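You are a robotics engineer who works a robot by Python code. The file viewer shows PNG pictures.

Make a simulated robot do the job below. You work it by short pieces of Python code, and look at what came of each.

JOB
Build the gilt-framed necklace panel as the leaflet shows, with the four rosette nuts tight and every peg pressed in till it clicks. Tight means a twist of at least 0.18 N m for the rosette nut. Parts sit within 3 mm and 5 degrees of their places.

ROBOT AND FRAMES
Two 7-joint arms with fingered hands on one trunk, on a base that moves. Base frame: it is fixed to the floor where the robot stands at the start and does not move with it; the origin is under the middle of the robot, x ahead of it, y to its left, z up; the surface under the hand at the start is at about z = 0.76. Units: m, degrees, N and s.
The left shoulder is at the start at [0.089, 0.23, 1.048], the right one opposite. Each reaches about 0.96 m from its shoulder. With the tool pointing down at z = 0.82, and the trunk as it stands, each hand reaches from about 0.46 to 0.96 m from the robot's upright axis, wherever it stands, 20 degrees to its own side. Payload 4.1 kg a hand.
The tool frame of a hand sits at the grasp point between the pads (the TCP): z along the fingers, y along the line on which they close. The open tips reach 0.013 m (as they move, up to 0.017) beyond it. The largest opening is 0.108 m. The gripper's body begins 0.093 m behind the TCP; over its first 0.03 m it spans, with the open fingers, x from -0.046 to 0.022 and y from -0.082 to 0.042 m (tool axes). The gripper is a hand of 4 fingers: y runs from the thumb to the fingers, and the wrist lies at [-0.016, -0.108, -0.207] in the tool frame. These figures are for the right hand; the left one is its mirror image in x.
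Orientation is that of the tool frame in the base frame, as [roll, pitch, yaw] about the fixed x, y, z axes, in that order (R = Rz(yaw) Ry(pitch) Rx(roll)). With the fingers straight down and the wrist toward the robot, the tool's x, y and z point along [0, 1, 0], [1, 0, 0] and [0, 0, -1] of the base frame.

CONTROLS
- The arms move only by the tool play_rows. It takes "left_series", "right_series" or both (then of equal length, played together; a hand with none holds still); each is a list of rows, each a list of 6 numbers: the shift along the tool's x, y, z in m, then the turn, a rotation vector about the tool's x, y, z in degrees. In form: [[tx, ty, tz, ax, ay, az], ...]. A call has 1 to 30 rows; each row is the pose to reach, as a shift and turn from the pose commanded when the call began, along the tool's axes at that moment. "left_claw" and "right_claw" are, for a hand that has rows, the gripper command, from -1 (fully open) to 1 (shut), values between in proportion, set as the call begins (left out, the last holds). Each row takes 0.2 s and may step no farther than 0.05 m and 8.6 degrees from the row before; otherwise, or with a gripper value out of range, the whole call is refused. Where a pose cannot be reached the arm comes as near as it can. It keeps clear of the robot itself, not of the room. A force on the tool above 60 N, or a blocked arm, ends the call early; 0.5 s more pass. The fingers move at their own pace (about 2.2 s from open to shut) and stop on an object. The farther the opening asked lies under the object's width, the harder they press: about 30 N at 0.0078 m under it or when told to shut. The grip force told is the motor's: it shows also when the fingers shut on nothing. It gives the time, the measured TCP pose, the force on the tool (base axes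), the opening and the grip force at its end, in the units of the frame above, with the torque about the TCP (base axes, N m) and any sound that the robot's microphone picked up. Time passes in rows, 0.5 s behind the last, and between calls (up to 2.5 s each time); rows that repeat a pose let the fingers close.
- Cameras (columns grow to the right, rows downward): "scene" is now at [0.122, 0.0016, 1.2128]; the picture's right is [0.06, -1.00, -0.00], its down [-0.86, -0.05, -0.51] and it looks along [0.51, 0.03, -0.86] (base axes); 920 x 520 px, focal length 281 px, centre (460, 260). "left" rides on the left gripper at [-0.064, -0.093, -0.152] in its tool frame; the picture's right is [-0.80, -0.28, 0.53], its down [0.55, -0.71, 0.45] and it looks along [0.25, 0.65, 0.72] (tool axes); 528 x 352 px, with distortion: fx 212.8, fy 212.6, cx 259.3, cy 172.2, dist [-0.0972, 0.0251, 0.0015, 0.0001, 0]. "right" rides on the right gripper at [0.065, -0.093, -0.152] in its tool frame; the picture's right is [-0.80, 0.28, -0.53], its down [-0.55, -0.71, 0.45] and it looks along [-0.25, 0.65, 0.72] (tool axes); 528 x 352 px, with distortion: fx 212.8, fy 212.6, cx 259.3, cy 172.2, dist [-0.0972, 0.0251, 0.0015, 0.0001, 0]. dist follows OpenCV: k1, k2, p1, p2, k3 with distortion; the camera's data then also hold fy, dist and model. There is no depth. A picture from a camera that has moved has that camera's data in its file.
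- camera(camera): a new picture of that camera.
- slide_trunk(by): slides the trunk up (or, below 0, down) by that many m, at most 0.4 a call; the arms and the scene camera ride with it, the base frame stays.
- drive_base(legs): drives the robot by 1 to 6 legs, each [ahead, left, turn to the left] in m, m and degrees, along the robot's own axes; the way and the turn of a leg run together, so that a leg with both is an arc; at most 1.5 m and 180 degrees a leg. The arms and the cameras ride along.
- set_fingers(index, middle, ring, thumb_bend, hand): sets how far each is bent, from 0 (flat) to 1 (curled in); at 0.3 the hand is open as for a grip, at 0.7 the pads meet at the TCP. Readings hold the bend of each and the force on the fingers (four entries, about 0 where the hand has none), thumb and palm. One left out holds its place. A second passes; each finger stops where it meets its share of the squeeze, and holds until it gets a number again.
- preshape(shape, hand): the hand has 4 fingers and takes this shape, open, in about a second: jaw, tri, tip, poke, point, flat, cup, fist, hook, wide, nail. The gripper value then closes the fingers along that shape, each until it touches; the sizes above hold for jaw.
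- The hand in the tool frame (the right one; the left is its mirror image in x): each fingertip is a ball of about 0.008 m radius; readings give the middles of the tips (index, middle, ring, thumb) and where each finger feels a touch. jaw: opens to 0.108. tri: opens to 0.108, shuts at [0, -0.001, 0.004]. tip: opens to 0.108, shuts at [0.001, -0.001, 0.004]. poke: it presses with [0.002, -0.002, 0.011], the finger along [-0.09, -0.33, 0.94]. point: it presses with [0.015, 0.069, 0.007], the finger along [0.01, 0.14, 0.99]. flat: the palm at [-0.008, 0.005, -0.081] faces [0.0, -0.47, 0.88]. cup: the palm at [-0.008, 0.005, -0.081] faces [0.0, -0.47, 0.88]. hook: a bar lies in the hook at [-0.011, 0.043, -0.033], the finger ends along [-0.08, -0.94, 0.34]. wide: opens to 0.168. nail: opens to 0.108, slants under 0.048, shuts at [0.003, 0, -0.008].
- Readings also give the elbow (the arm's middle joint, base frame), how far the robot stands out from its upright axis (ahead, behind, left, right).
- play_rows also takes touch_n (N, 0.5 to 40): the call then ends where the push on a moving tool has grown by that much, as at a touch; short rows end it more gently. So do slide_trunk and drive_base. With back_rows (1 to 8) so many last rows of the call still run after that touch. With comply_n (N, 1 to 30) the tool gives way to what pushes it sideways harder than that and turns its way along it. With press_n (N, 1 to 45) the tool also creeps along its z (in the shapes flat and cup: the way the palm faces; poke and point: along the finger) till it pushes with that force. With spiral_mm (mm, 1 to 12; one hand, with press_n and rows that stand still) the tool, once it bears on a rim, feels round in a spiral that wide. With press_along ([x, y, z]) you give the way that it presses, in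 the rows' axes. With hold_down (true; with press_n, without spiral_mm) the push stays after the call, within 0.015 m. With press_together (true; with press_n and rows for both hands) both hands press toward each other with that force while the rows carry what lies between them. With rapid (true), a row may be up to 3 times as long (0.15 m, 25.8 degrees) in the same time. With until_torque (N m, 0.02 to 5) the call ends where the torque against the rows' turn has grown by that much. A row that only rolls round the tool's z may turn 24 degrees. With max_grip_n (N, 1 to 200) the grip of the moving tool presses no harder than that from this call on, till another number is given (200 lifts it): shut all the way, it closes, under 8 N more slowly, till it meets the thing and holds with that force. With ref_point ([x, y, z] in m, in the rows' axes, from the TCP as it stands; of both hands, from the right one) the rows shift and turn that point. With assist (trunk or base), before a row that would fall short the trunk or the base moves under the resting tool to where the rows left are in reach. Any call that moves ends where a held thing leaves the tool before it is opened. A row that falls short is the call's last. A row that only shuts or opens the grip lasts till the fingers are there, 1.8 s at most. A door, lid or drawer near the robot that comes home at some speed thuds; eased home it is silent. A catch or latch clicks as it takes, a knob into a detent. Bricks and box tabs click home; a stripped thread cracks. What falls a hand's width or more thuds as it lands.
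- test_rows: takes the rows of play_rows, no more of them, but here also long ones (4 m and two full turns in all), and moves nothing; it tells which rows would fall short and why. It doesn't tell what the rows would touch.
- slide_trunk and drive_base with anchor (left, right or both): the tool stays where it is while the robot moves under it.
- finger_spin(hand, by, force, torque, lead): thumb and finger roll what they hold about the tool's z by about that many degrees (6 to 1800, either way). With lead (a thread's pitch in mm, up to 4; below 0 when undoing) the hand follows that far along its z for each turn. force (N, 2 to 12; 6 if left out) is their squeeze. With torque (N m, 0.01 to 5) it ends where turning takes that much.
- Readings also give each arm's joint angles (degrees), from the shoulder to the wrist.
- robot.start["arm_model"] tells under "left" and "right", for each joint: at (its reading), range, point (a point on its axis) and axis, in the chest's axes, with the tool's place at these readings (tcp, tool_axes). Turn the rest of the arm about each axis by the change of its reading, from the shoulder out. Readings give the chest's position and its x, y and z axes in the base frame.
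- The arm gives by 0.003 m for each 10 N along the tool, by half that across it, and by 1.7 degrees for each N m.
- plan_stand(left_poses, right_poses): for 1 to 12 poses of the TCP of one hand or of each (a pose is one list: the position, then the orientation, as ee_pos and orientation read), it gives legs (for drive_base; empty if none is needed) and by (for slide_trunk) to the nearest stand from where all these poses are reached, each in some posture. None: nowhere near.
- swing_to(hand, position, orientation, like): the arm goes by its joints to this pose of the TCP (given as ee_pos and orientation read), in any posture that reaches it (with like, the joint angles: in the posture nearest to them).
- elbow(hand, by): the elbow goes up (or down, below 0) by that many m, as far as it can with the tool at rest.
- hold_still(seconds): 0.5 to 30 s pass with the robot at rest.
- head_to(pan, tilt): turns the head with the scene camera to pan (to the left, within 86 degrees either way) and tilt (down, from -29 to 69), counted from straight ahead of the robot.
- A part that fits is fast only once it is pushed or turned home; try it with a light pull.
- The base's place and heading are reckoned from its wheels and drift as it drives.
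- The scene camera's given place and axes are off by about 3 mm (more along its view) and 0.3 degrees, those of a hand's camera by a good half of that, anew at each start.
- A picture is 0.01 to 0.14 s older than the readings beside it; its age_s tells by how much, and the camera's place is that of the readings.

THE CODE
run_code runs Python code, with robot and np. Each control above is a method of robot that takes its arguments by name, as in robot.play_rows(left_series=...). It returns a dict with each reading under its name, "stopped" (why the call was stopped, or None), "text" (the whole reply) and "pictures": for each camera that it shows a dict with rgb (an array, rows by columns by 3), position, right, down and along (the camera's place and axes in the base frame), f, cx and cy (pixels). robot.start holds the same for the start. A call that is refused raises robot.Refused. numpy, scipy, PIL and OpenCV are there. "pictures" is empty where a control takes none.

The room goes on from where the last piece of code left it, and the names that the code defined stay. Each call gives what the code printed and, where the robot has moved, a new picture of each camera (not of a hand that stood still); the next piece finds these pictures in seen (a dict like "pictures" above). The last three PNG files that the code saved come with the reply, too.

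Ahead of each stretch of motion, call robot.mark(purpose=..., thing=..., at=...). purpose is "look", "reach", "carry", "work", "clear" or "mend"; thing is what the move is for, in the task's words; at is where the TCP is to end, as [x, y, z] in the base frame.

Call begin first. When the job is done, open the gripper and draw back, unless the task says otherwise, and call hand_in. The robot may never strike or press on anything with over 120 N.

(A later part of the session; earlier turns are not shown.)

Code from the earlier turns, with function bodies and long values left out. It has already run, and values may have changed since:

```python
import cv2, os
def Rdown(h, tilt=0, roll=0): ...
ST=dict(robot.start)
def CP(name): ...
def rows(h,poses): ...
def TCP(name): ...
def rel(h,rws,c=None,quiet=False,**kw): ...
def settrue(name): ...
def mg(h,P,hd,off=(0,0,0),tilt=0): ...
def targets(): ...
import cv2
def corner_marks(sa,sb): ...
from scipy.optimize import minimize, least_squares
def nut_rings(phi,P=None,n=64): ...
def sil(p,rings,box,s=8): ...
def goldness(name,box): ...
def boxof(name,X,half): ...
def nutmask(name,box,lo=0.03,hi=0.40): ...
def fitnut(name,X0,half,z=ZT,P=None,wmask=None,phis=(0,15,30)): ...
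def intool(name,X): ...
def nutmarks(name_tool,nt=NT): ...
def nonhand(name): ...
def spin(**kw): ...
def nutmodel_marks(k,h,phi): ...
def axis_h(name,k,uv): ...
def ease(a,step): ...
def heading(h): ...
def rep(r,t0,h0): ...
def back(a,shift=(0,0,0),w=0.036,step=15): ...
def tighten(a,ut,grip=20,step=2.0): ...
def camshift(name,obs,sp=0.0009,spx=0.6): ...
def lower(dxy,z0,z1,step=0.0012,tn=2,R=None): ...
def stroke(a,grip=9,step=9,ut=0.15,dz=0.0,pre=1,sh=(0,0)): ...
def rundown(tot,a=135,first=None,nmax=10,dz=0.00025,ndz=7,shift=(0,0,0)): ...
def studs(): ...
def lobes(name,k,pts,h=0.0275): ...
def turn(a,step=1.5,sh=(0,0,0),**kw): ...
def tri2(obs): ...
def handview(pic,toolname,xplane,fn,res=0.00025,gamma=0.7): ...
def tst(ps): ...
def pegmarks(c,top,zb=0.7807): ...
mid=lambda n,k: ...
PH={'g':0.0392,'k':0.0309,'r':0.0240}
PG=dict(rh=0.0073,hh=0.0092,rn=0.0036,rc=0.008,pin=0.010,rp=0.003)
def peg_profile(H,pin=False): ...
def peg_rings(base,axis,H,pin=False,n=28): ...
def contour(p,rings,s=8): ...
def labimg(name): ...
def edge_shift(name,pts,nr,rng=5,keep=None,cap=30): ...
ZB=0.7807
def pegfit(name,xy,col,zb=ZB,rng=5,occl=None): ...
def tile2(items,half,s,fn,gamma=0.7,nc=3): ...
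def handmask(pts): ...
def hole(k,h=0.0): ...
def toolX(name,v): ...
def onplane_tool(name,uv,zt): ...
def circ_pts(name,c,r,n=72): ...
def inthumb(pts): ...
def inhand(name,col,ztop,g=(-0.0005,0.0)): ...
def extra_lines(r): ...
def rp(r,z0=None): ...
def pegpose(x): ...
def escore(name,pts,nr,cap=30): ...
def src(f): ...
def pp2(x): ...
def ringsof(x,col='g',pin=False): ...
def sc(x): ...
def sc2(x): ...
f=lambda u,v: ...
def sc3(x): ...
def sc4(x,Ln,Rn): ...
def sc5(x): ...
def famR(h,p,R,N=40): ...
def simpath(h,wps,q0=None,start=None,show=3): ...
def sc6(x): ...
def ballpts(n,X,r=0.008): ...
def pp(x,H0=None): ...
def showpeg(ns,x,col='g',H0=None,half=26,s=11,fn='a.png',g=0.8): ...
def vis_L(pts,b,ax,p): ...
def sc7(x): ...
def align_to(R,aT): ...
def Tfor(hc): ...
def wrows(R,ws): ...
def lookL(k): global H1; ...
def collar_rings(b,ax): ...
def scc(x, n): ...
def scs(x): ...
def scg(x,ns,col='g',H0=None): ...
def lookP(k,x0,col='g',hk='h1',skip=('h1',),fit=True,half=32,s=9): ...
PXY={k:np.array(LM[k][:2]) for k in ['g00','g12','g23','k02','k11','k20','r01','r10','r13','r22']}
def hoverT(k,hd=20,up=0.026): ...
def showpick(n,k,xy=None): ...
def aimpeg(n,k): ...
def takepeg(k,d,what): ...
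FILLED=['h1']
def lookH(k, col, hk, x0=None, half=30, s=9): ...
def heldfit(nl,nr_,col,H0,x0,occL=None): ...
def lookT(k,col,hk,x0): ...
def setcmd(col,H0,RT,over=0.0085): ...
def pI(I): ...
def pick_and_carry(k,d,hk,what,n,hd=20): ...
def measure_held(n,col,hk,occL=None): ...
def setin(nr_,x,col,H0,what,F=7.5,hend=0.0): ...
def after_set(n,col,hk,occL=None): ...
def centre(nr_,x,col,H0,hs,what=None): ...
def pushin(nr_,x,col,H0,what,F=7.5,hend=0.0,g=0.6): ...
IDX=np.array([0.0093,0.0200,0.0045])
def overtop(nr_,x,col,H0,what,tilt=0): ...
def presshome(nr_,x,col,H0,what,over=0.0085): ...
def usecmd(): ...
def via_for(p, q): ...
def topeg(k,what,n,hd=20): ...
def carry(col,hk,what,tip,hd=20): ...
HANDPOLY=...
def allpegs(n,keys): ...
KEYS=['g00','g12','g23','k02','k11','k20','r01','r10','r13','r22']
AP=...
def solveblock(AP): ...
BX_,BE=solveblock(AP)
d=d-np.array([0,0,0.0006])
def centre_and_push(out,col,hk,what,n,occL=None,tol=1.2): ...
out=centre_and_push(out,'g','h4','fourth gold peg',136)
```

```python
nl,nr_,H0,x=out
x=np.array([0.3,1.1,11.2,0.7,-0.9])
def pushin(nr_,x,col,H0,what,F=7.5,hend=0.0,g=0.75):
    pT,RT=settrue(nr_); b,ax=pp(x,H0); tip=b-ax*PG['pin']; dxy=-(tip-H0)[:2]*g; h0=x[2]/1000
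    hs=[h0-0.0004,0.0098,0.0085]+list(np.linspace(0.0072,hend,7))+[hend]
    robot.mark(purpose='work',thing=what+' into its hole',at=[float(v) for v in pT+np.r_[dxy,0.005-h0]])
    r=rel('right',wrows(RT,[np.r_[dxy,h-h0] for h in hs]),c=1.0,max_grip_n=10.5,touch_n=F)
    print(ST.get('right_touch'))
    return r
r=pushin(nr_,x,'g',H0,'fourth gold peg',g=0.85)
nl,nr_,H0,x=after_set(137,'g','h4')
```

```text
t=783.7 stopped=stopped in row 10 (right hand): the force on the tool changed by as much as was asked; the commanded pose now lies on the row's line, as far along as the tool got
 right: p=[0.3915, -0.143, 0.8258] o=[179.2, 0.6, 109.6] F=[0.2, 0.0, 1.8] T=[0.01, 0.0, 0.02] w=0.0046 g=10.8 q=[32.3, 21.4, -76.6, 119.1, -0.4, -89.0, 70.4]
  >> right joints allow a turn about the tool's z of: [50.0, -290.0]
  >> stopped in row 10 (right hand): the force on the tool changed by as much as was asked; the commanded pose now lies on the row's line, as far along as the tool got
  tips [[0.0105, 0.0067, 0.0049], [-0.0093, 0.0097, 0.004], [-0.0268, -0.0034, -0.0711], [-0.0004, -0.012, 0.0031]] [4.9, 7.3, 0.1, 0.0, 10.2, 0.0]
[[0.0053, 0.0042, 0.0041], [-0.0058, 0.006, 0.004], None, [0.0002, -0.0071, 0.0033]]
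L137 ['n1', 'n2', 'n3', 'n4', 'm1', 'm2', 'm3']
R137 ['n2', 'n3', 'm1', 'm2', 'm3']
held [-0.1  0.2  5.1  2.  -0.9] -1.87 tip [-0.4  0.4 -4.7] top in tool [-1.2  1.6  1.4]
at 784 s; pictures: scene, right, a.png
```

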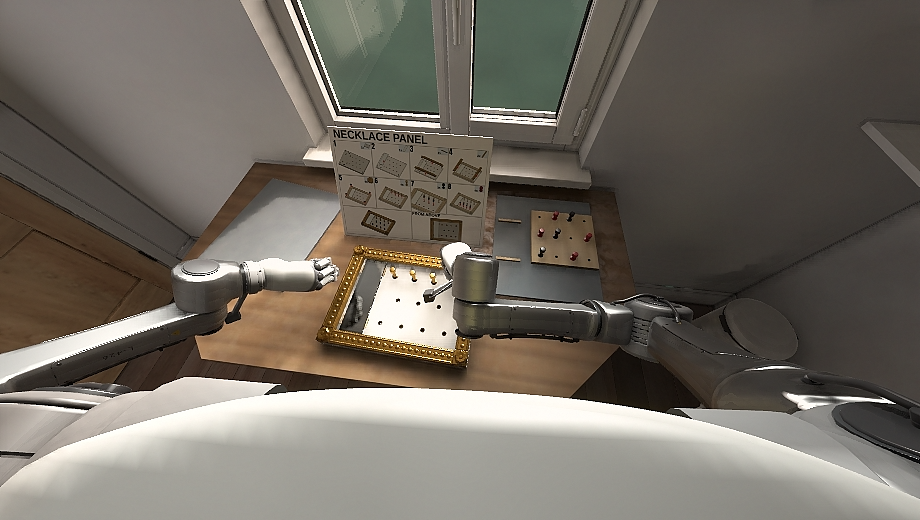

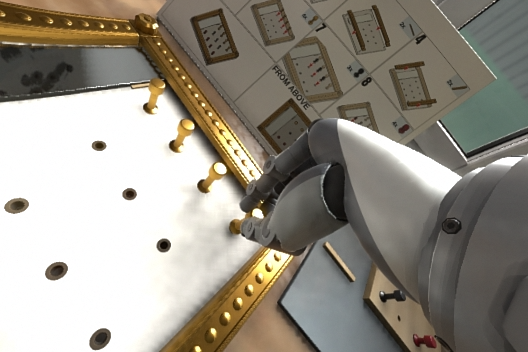

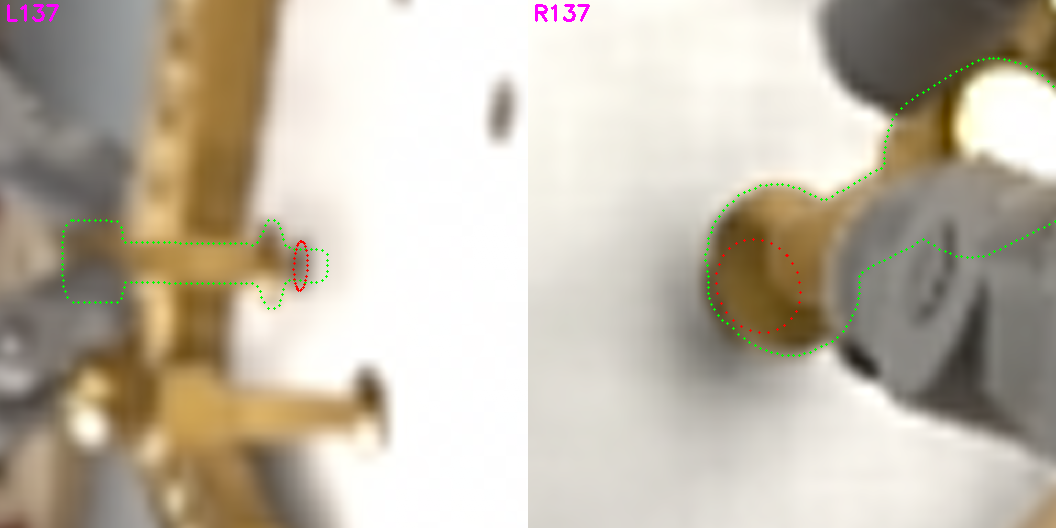

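```python
r=overtop(nr_,x,'g',H0,'fourth gold peg')
nl,nr_,H0,x=lookT(138,'g','h4',x)
```

```text
t=786.6 stopped=None
 right: p=[0.3764, -0.1604, 0.8411] o=[179.5, 0.4, 109.6] F=[0.2, 0.7, 0.2] T=[0.03, -0.01, 0.01] w=0.0236 g=0.0 q=[31.2, 23.2, -75.9, 124.3, -0.2, -92.2, 69.6]
  >> right joints allow a turn about the tool's z of: [50.0, -330.0]
  tips [[0.0094, 0.0207, 0.0051], [-0.0089, 0.0201, 0.0036], [-0.0268, -0.0062, -0.0599], [0.0, -0.0213, 0.0023]] [0.0, 0.1, 0.0, 0.0, 0.0, 0.0]
L138 ['n1', 'n2', 'n3', 'n4', 'm1', 'm2', 'm3']
R138 ['n2', 'n3', 'n4', 'm1', 'm2', 'm3']
peg [0.  0.2 4.6 0.3 0.4] -1.25 top [ 0.3  0.5 43.8] ball [ 1.6 -0.9 57.1]
at 787 s; pictures: scene, right, a.png
```

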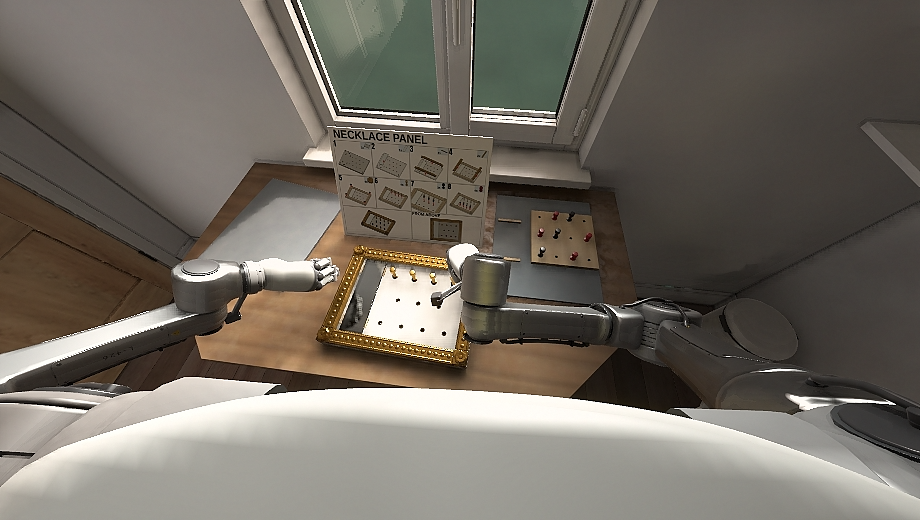

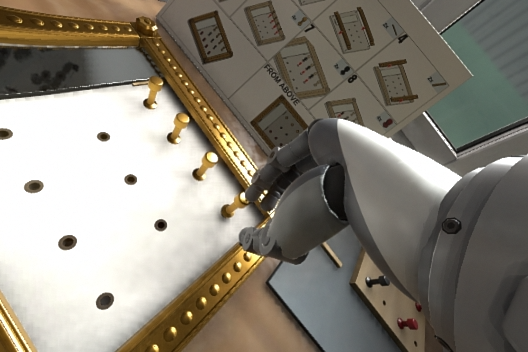

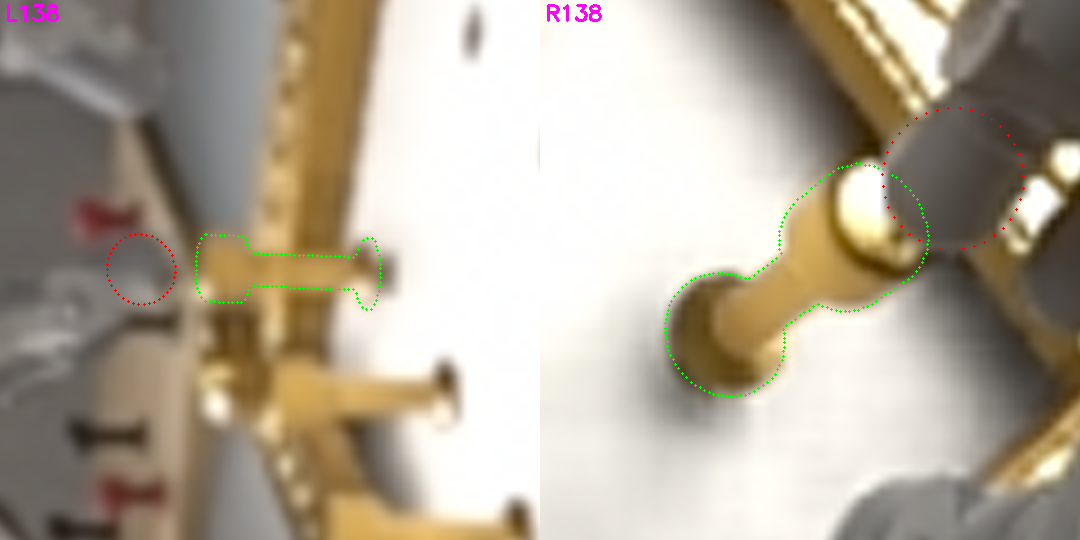

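```python
r=presshome(nr_,x,'g',H0,'fourth gold peg')
nl,nr_,H0,x=lookT(139,'g','h4',np.zeros(5))
FILLED.append('h4')
for hk,col in (('m1','k'),('m3','k'),('n1','r'),('n2','r'),('n3','r'),('n4','r')):
    for hd_ in (20,40,60):
        Rc=Rdown(hd_); H_=hole(hk)
        ps_=[(H_+[0,0,0.0545+PH[col]+0.0098],Rc),(H_+[0,0,PH[col]+0.004],Rc),(H_+[0,0,PH[col]+0.026]-Rc@np.r_[IDX[:2],0],Rc),(H_+[0,0,PH[col]+0.006]-Rc@np.r_[IDX[:2],0],Rc),(H_+[0,0,0.086]-Rc@np.r_[IDX[:2],0],Rc)]
        t=tst(ps_); print(hk,hd_,t.strip().replace('\n',' | ')[:230])
```

```text
t=789.6 stopped=None
 right: p=[0.3779, -0.158, 0.8312] o=[179.0, -0.2, 109.8] F=[-0.2, -1.0, 16.8] T=[0.19, -0.23, -0.01] w=0.0243 g=0.1 q=[30.3, 23.3, -76.1, 122.7, -1.2, -89.5, 69.7]
 heard: snap
  >> right joints allow a turn about the tool's z of: [50.0, -330.0]
  >> heard: snap
  tips [[0.0088, 0.0181, 0.0038], [-0.0089, 0.0201, 0.0036], [-0.0268, -0.0062, -0.0599], [0.0, -0.0213, 0.0023]] [16.2, 0.1, 0.0, 0.1, 0.1, 0.0]
[[0.0088, 0.0191, 0.0127], None, None, None] [-1.07, -0.65, 16.44]
L139 ['n1', 'n2', 'n3', 'n4', 'm1', 'm2', 'm3']
R139 ['n2', 'n3', 'n4', 'm1', 'm2', 'm3']
peg [ 0.5  0.2 -0.2  1.2  1.4] -1.35 top [ 1.3  1.2 39. ] ball [ 0.1  0.7 48.6]
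m1 20 every row is in reach
m1 40 every row is in reach
m1 60 every row is in reach
m3 20 every row is in reach
m3 40 every row is in reach
m3 60 every row is in reach
n1 20 every row is in reach
n1 40 every row is in reach
n1 60 every row is in reach
n2 20 every row is in reach
n2 40 every row is in reach
n2 60 every row is in reach
n3 20 every row is in reach
n3 40 every row is in reach
n3 60 every row is in reach
n4 20 every row is in reach
n4 40 every row is in reach
n4 60 every row is in reach
at 790 s; pictures: scene, right, a.png
```

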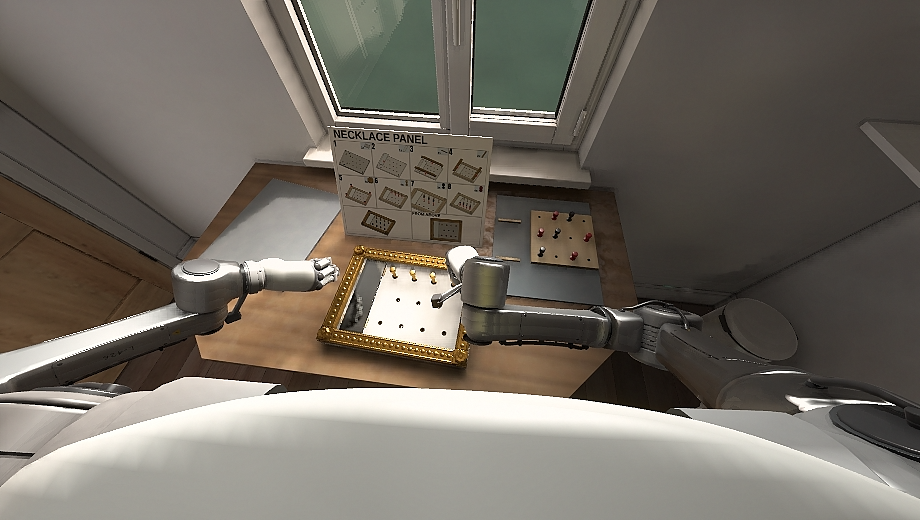

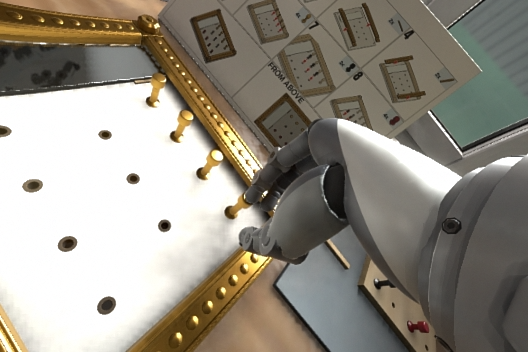

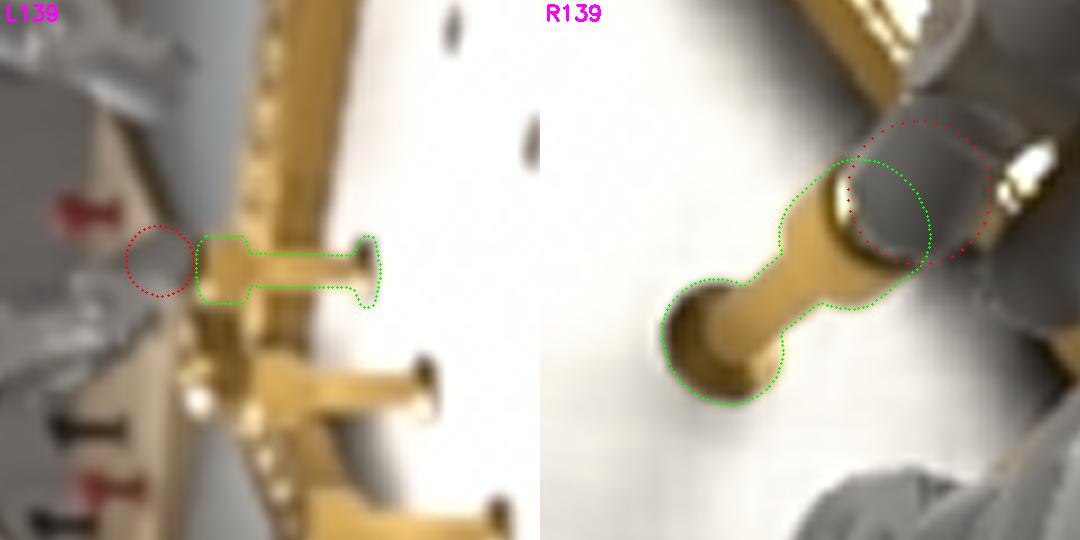

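```python
d,s_=topeg('k20','first black peg','R140')
```

```text
t=792.0 stopped=None
 right: p=[0.4997, -0.3832, 0.8371] o=[-179.6, -0.4, 110.1] F=[-0.1, 0.6, 0.6] T=[-0.01, 0.0, -0.01] w=0.0344 g=0.1 q=[28.3, 52.7, -58.2, 120.2, 21.5, -61.4, 54.4]
  >> right joints allow a turn about the tool's z of: [70.0, -240.0]
k20 xy [ 0.5002 -0.3839] score 0.81 shift tool [-0.1 -0.5 25.9]
at 792 s; pictures: scene, right, a.png
```

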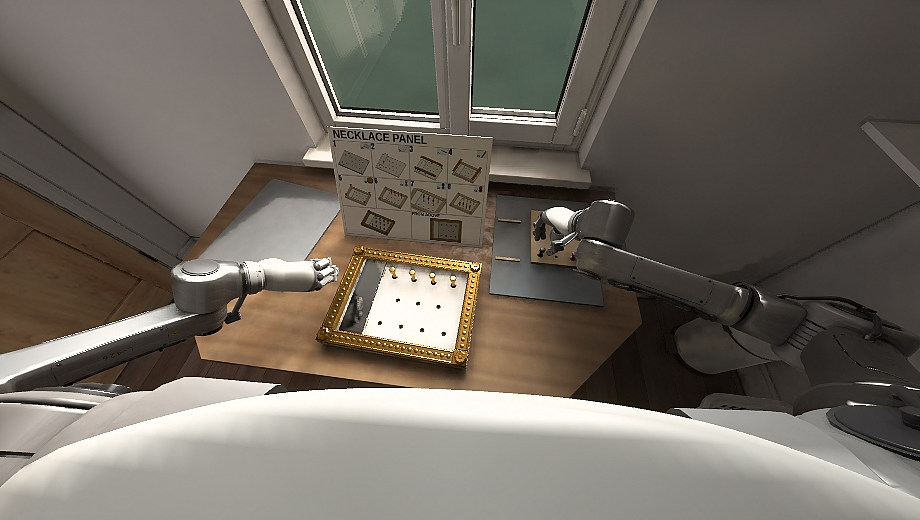

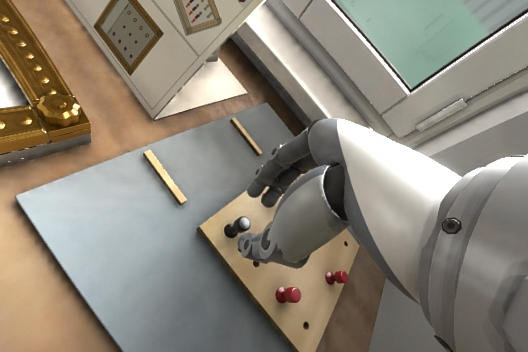

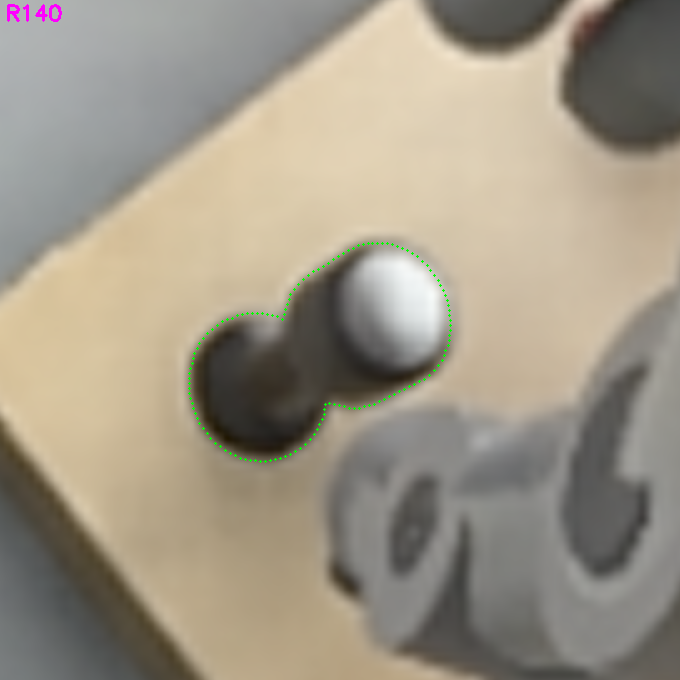

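```python
d=d-np.array([0,0,0.0004])
out=pick_and_carry('k20',d,'m1','first black peg',141)
```

```text
t=795.4 stopped=None
 right: p=[0.4988, -0.3839, 0.81] o=[-179.7, -0.4, 110.2] F=[0.2, 0.3, 0.0] T=[0.0, 0.0, 0.02] w=0.0063 g=7.2 q=[27.0, 51.5, -59.6, 117.2, 18.9, -58.7, 54.7]
  >> right joints allow a turn about the tool's z of: [100.0, -240.0]
  tips [[0.0095, 0.0076, 0.0035], [-0.0103, 0.0094, 0.0053], [-0.0273, -0.0074, -0.062], [-0.0005, -0.0138, 0.0026]] [2.2, 5.1, 0.0, 0.1, 7.0, 0.0]
[[0.0048, 0.003, 0.0043], [-0.0059, 0.0057, 0.0049], None, [-0.0006, -0.0075, 0.0036]]
{'collar': array([-0.7, -0.3, 29.9]), 'top': array([-1.8, -0.2, -0.5]), 'tilt': array([ 2.1, -0.2]), 'tip': array([-0.4, -0.4, 37.9]), 's': array([0.8, 0.8])}
t=800.4 stopped=None
 right: p=[0.3403, -0.0041, 0.8265] o=[180.0, 0.3, 109.9] F=[0.4, -0.1, 0.0] T=[-0.01, -0.03, -0.01] w=0.0054 g=6.8 q=[37.2, 1.3, -83.6, 104.8, -0.6, -95.3, 77.7]
  >> right joints allow a turn about the tool's z of: [30.0, -270.0]
L142 ['n1', 'n2', 'n3', 'n4', 'm2', 'm3']
R142 ['n1', 'n2', 'm2', 'm3']
{'collar': array([-0.6, -0.1, 29.9]), 'top': array([-2.3,  0. , -0.5]), 'tilt': array([ 3.3, -0.3]), 'tip': array([-0.1, -0.2, 37.9]), 's': array([0.8, 0.8])}
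mono [-0.  -0.7 16.1  1.2 -2.7]
held [-0.3 -0.7 16.   2.  -2.4] -2.16 tip [-0.7 -0.3  6.3] top in tool [-2.3  0.1 -0.3]
at 800 s; pictures: scene, right, a.png
```

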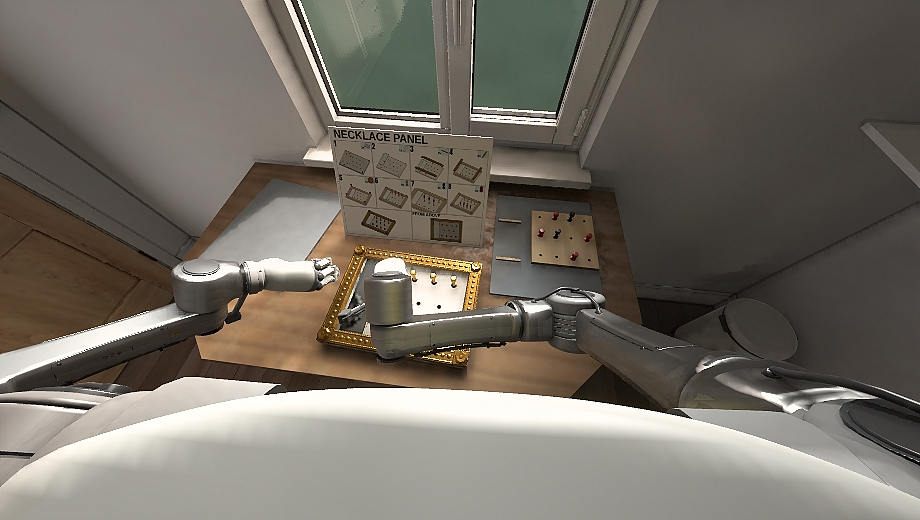

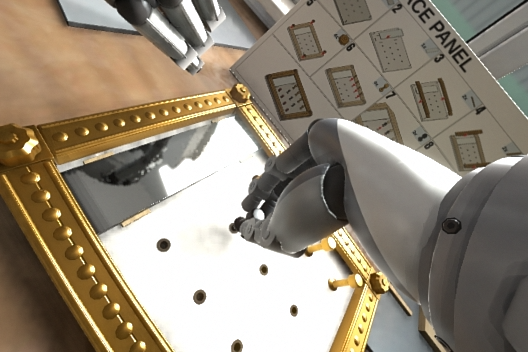

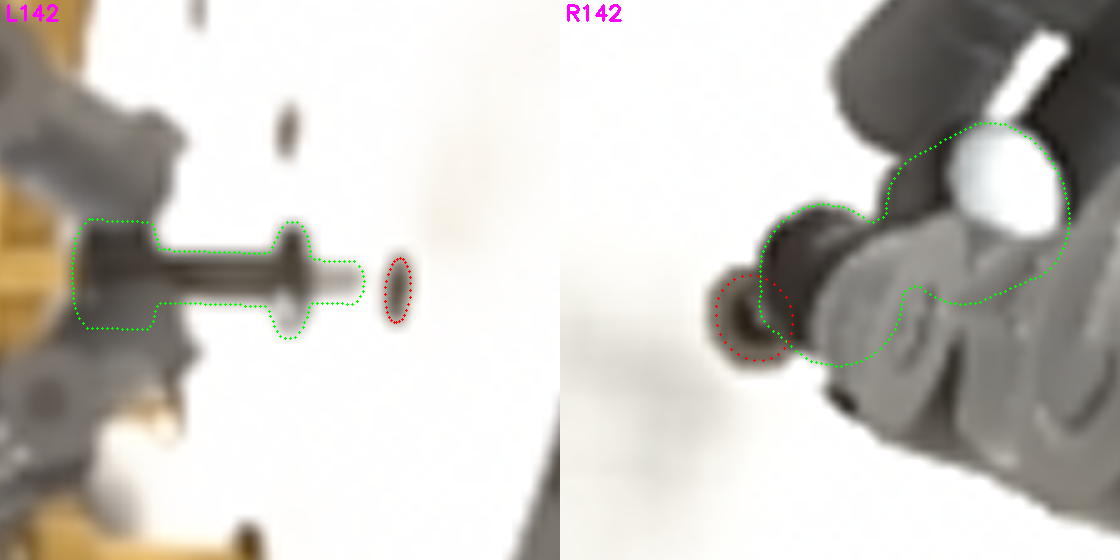

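```python
out=centre_and_push(out,'k','m1','first black peg',143,tol=1.6)
```

```text
L143 ['n1', 'n2', 'n3', 'n4', 'm2', 'm3']
R143 ['n1', 'n2', 'm2', 'm3']
held [-0.1  0.7 12.3  0.2 -1.1] -2.04 tip [-0.1  0.9  2.5] top in tool [-2.3 -0.1 -0.3]
t=804.1 stopped=stopped in row 11 (right hand): the force on the tool changed by as much as was asked; the commanded pose now lies on the row's line, as far along as the tool got
 right: p=[0.3415, -0.0013, 0.8144] o=[179.0, 3.1, 109.9] F=[-0.1, 0.1, 1.1] T=[-0.01, 0.02, 0.0] w=0.0048 g=10.8 q=[37.8, 0.3, -85.8, 102.2, -1.9, -95.7, 78.3]
  >> right joints allow a turn about the tool's z of: [20.0, -220.0]
  >> stopped in row 11 (right hand): the force on the tool changed by as much as was asked; the commanded pose now lies on the row's line, as far along as the tool got
  tips [[0.0088, 0.0072, 0.0039], [-0.0087, 0.0082, 0.0048], [-0.0268, -0.0033, -0.0712], [-0.0005, -0.0138, 0.0026]] [4.9, 7.5, 0.0, 0.0, 9.6, 0.0]
[[0.0048, 0.0036, 0.0031], [-0.0059, 0.0041, 0.0048], None, [-0.0007, -0.0079, 0.0034]]
L144 ['n1', 'n2', 'n3', 'n4', 'm3']
R144 ['n1', 'n2', 'm2', 'm3']
held [-0.   0.6  3.8  3.6 -2.1] -2.12 tip [-0.7  1.  -6. ] top in tool [-2.7  0.6  0.7]
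at 804 s; pictures: scene, right, b.png, a.png
```

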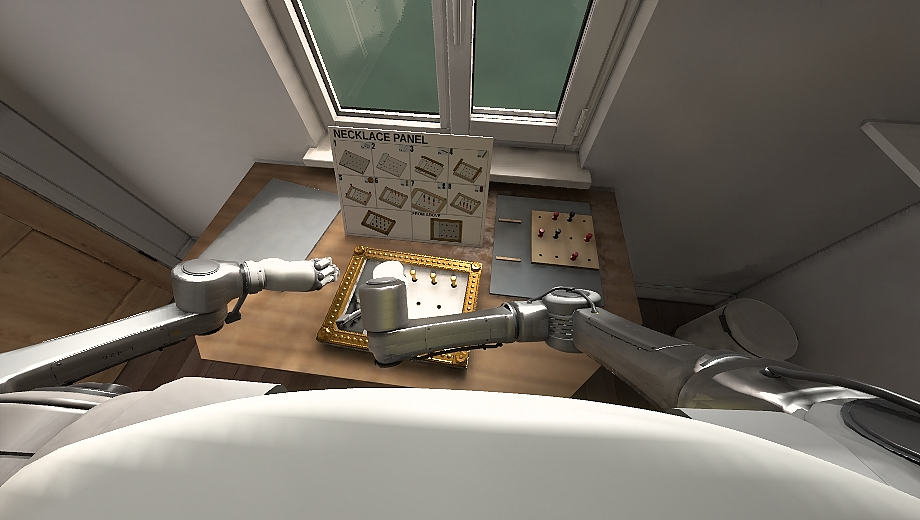

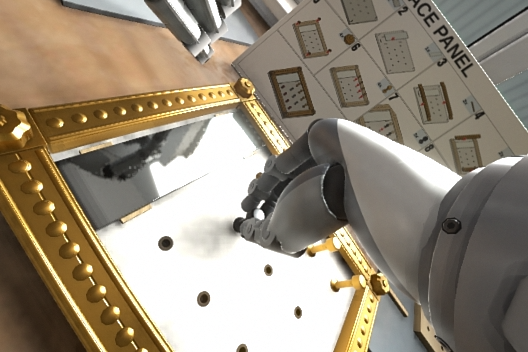

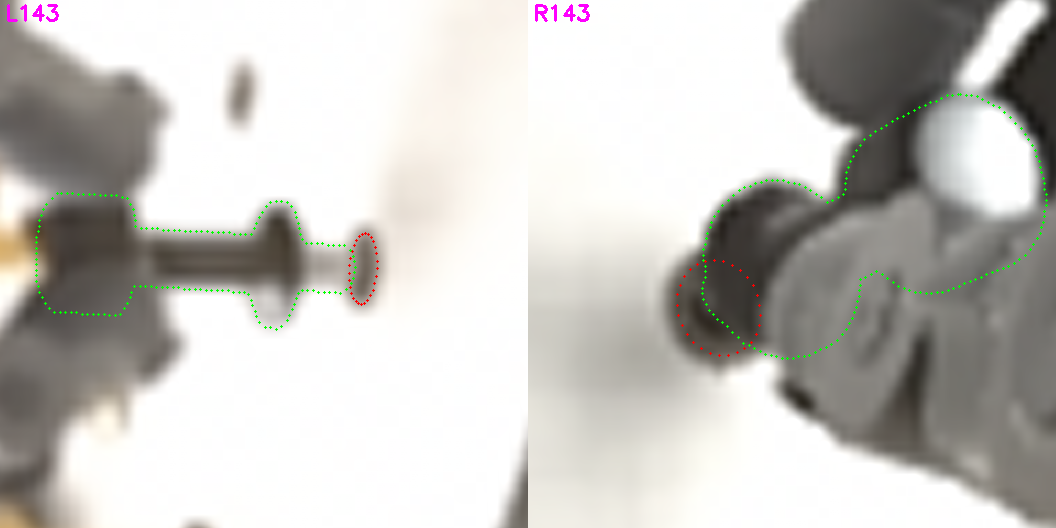

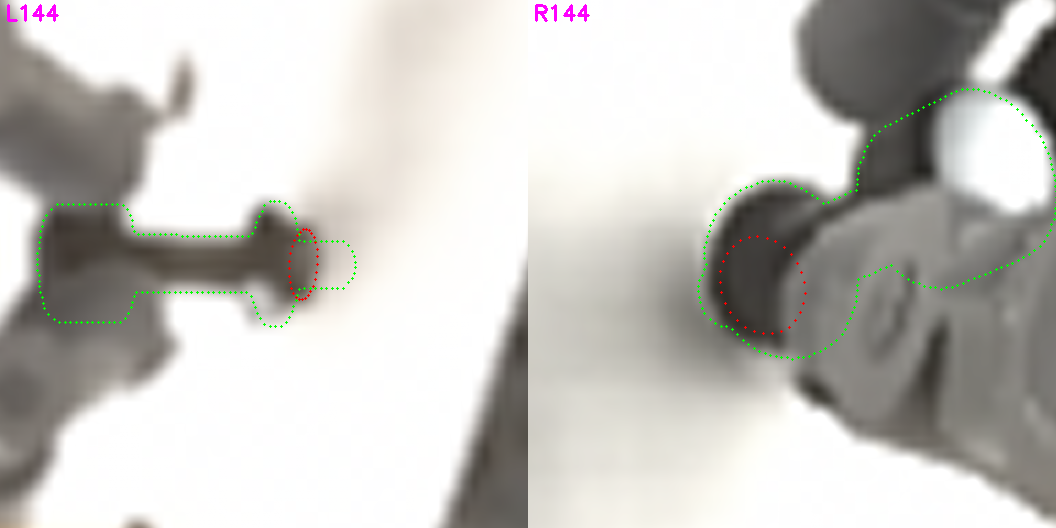

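```python
nl,nr_,H0,x=out; x=np.array([0,0.3,4.8,1.5,-1.])
r=overtop(nr_,x,'k',H0,'first black peg')
nl,nr_,H0,x=lookT(145,'k','m1',x)
```

```text
t=807.2 stopped=None
 right: p=[0.325, -0.0191, 0.8328] o=[-179.9, 0.1, 109.9] F=[0.2, -0.4, 0.0] T=[0.0, -0.03, 0.01] w=0.0253 g=0.0 q=[35.6, 3.1, -84.4, 109.7, -2.0, -98.0, 77.6]
  >> right joints allow a turn about the tool's z of: [30.0, -270.0]
  tips [[0.0089, 0.0203, 0.0039], [-0.0092, 0.0197, 0.0033], [-0.0267, -0.0081, -0.0606], [-0.0009, -0.0212, 0.0033]] [0.1, 0.0, 0.0, 0.0, 0.0, 0.1]
L145 ['n1', 'n2', 'n3', 'n4', 'm2', 'm3']
R145 ['n1', 'n2', 'n3', 'm3']
peg [-0.   0.3  4.7  1.5  1.1] -1.56 top [ 0.8  0.9 35.6] ball [-0.1 -1.7 49.6]
at 807 s; pictures: scene, right, a.png
```

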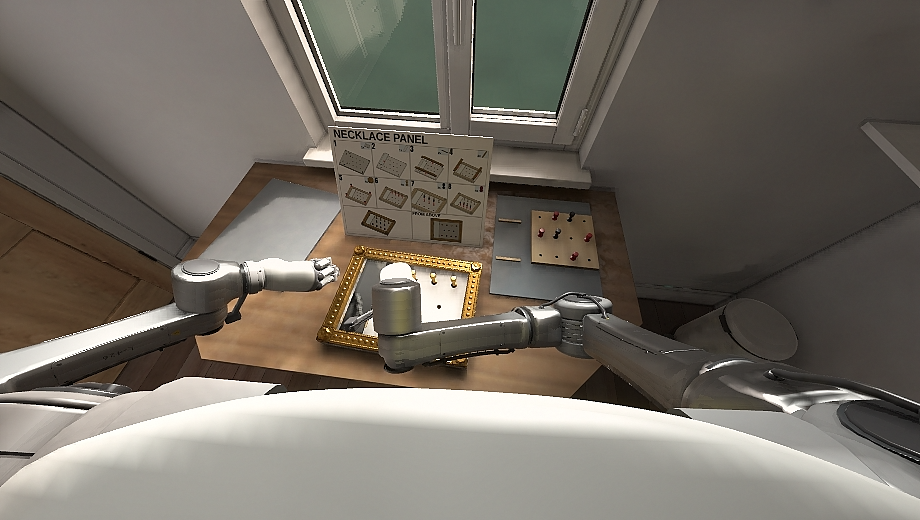

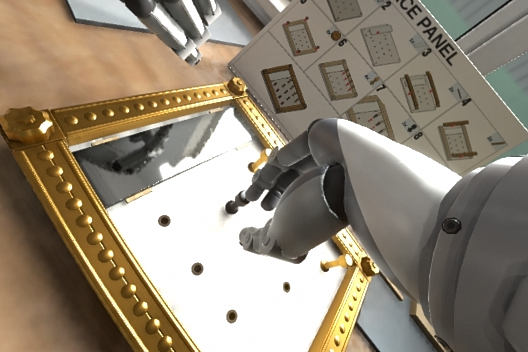

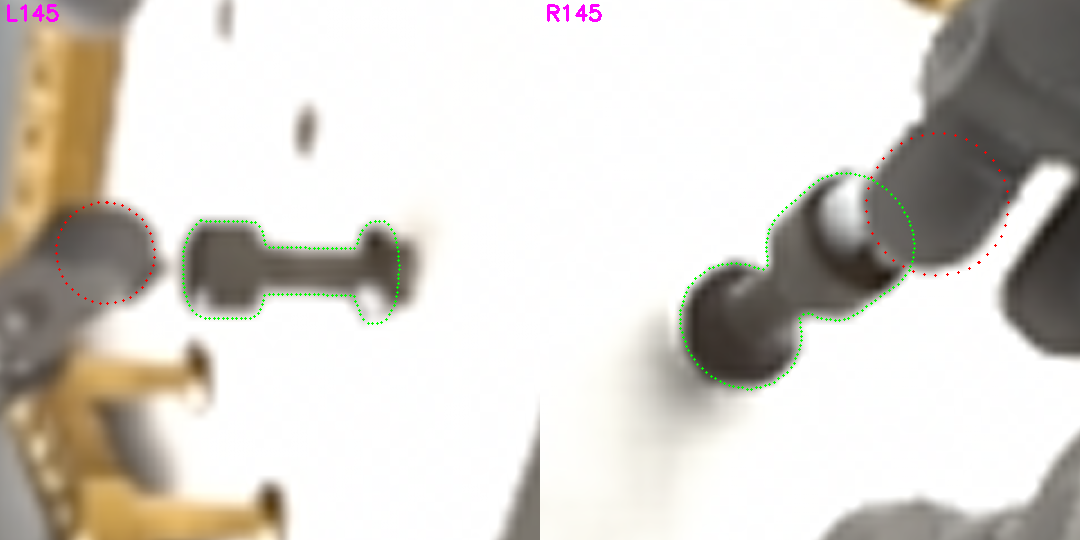

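```python
def home_then(nr_,x,col,hk,H0,what,n):
    r=presshome(nr_,x,col,H0,what)
    heard='snap' in r['text']
    nl,nr2,H0,x=lookT(n,col,hk,np.zeros(5))
    os.replace('a.png','c.png')
    ok=heard and abs(x[2])<1.0
    if ok: FILLED.append(hk)
    print('HOME' if ok else 'NOT HOME'); return ok
if home_then(nr_,x,'k','m1',H0,'first black peg',146):
    d,s_=topeg('k11','second black peg','R147')
```

```text
t=810.3 stopped=None
 right: p=[0.3271, -0.0174, 0.8237] o=[179.2, -0.2, 109.9] F=[-0.8, -1.5, 17.9] T=[0.21, -0.25, 0.0] w=0.0248 g=0.0 q=[35.8, 3.4, -85.4, 108.0, -2.7, -95.6, 78.9]
 heard: snap
  >> right joints allow a turn about the tool's z of: [30.0, -100.0]
  >> heard: snap
  tips [[0.0093, 0.018, 0.0041], [-0.0092, 0.0197, 0.0033], [-0.0267, -0.0081, -0.0606], [-0.0009, -0.0212, 0.0033]] [17.4, 0.1, 0.0, 0.1, 0.1, 0.0]
[[0.0076, 0.0189, 0.0124], None, None, None] [-0.82, -1.49, 17.76]
L146 ['n1', 'n2', 'n3', 'n4', 'm2']
R146 ['n1', 'n2', 'n3', 'm3']
peg [0.2 0.1 0.2 0.9 1.1] -1.61 top [ 0.7  0.7 31.1] ball [-0.1  0.2 40.4]
HOME
t=814.0 stopped=None
 right: p=[0.565, -0.4329, 0.8334] o=[-180.0, 0.0, 110.2] F=[0.7, -0.1, 0.1] T=[0.02, 0.0, 0.0] w=0.0353 g=0.0 q=[33.7, 55.6, -58.5, 109.4, 30.4, -51.8, 48.3]
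  >> right joints allow a turn about the tool's z of: [90.0, -210.0]
k11 xy [ 0.5664 -0.4336] score 0.75 shift tool [-0.1  0.4 22.9]
at 814 s; pictures: scene, right, c.png, a.png
```

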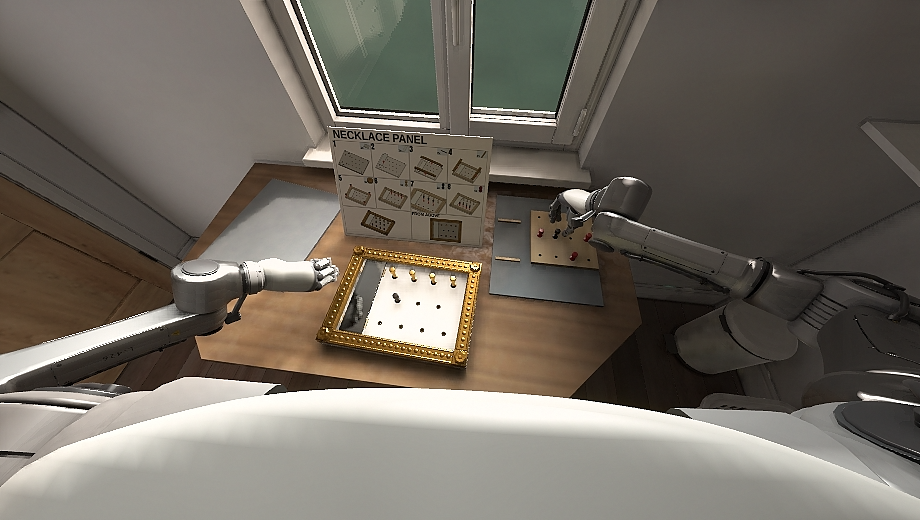

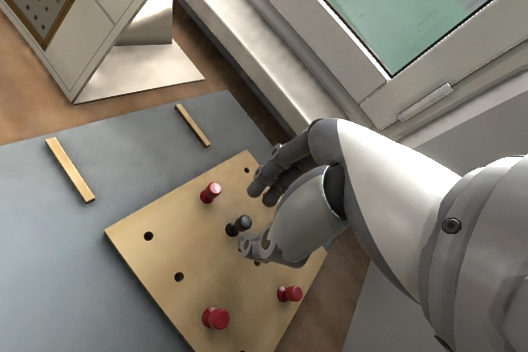

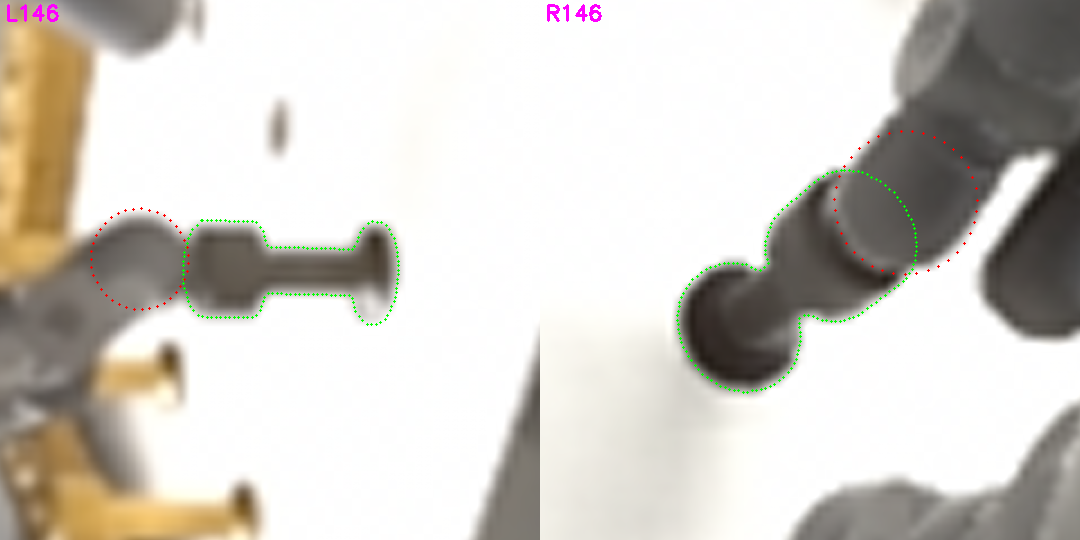

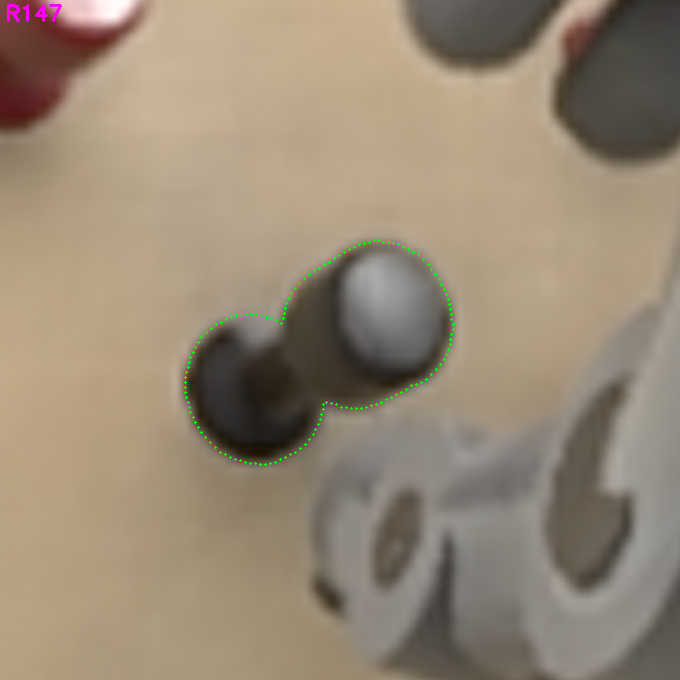

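```python
d=d-np.array([0,0,0.0003])
out=pick_and_carry('k11',d,'m2','second black peg',148)
```

```text
t=817.4 stopped=None
 right: p=[0.567, -0.433, 0.8126] o=[179.9, 0.0, 110.0] F=[0.2, -0.9, 0.2] T=[0.0, 0.01, 0.01] w=0.0086 g=10.3 q=[33.0, 54.2, -59.8, 106.5, 28.4, -49.5, 48.6]
  >> right joints allow a turn about the tool's z of: [90.0, -40.0]
  tips [[0.0101, 0.0072, 0.004], [-0.009, 0.0126, 0.0039], [-0.0271, -0.0079, -0.0643], [0.0008, -0.0108, 0.0019]] [4.0, 4.9, 0.0, 0.1, 8.5, 0.0]
[[0.0054, 0.005, 0.0036], [-0.0069, 0.0078, 0.0035], None, [0.0, -0.0051, 0.0031]]
{'collar': array([-0. , -0.2, 29.9]), 'top': array([-1.8,  1.8, -0.5]), 'tilt': array([ 3.3, -3.8]), 'tip': array([ 0.4, -0.7, 37.9]), 's': array([0.7, 0.3])}
t=822.7 stopped=None
 right: p=[0.3365, -0.057, 0.8295] o=[179.9, -0.4, 109.9] F=[0.4, 0.3, -0.3] T=[-0.01, -0.03, 0.03] w=0.0069 g=9.5 q=[35.5, 9.3, -84.2, 114.4, -1.5, -96.1, 77.9]
  >> right joints allow a turn about the tool's z of: [30.0, -100.0]
L149 ['n1', 'n2', 'n3', 'n4', 'm3']
R149 ['n1', 'n2', 'n3', 'm3']
{'collar': array([-1.7, -0. , 29.9]), 'top': array([-3. ,  0.8, -0.5]), 'tilt': array([ 2.3, -1.5]), 'tip': array([-1.4, -0.3, 37.9]), 's': array([0.9, 0.8])}
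mono [ 0.8 -2.4 19.7  2.2 -1.9]
held [ 1.4 -2.5 18.1  3.6 -2. ] -2.21 tip [ 0.8 -2.2  8.3] top in tool [-3.6  2.   1.2]
at 823 s; pictures: scene, right, a.png
```

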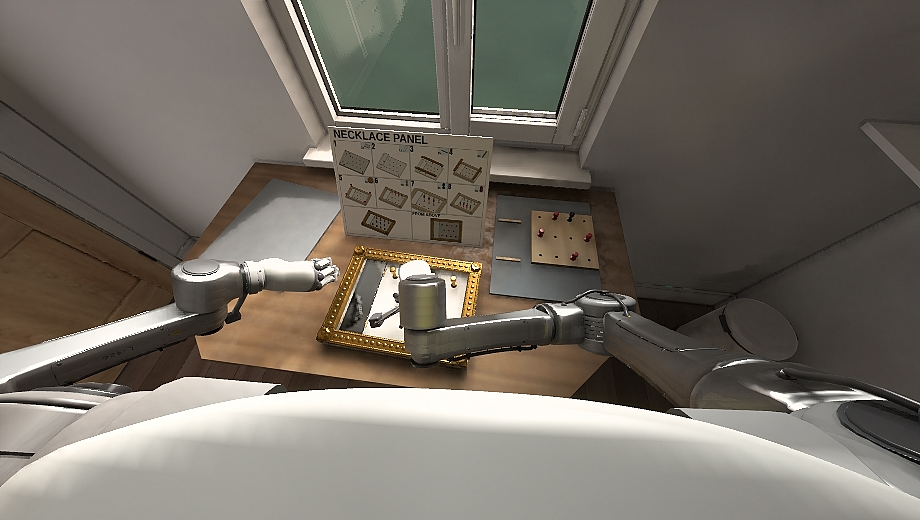

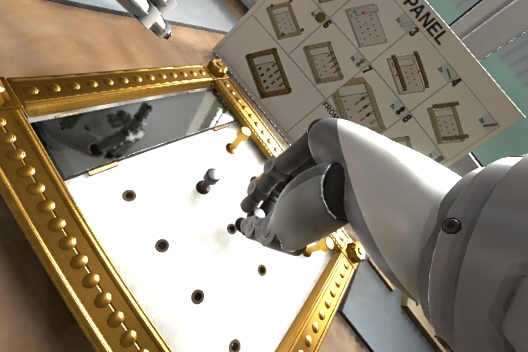

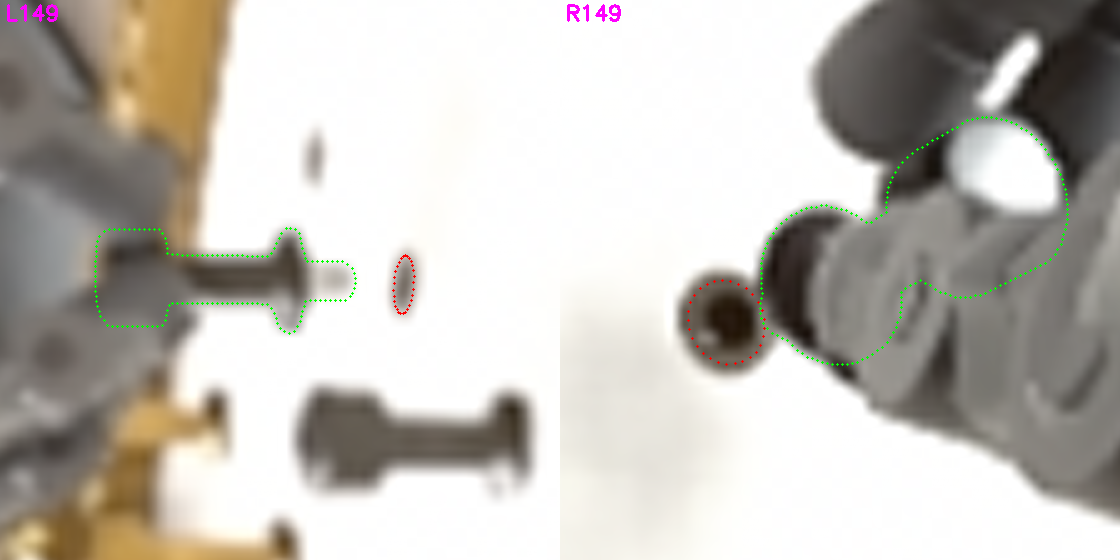

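```python
print(ST['right_touch'],ST['right_finger forces'],ST['right_fingertips'])
nl,nr_,H0,x=out; x=x.copy(); x[3]=2.8
out=centre_and_push((nl,nr_,H0,x),'k','m2','second black peg',150,tol=1.6)
```

```text
[[0.0054, 0.0052, 0.0039], [-0.0064, 0.0076, 0.0034], None, [-0.0003, -0.0052, 0.0028]] [6.6, 8.7, 0.1, 0.0, 8.1, 0.0] [[0.0084, 0.0062, 0.0044], [-0.0091, 0.0112, 0.0036], [-0.0282, -0.0041, -0.0713], [0.0006, -0.0115, 0.0028]]
L150 ['n1', 'n2', 'n3', 'n4', 'm3']
R150 ['n1', 'n2', 'n3', 'm3']
held [ 1.1  0.6 11.7  0.2 -0.3] -2.02 tip [1.  0.6 1.9] top in tool [-3.5  1.9  1. ]
t=826.6 stopped=stopped in row 11 (right hand): the force on the tool changed by as much as was asked; the commanded pose now lies on the row's line, as far along as the tool got
 right: p=[0.3313, -0.0534, 0.8162] o=[178.0, 2.7, 109.9] F=[0.3, -0.8, 1.7] T=[0.01, 0.01, -0.03] w=0.0065 g=10.8 q=[35.8, 8.0, -87.5, 111.6, -4.5, -96.7, 79.1]
  >> right joints allow a turn about the tool's z of: [30.0, -100.0]
  >> stopped in row 11 (right hand): the force on the tool changed by as much as was asked; the commanded pose now lies on the row's line, as far along as the tool got
  tips [[0.0089, 0.0062, 0.0041], [-0.0095, 0.0119, 0.0031], [-0.0282, -0.0041, -0.0713], [0.0006, -0.0115, 0.0028]] [7.0, 9.1, 0.0, 0.0, 8.3, 0.1]
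[[0.0049, 0.0047, 0.004], [-0.006, 0.0082, 0.0032], None, [-0.0013, -0.0066, 0.0021]]
L151 ['n1', 'n2', 'n3', 'n4', 'm3']
R151 ['n1', 'n2', 'n3', 'm3']
held [-0.3  0.5  4.2  0.8 -0.9] -2.03 tip [-0.4  0.6 -5.6] top in tool [-3.8  2.3  1.8]
at 827 s; pictures: scene, right, b.png, a.png
```

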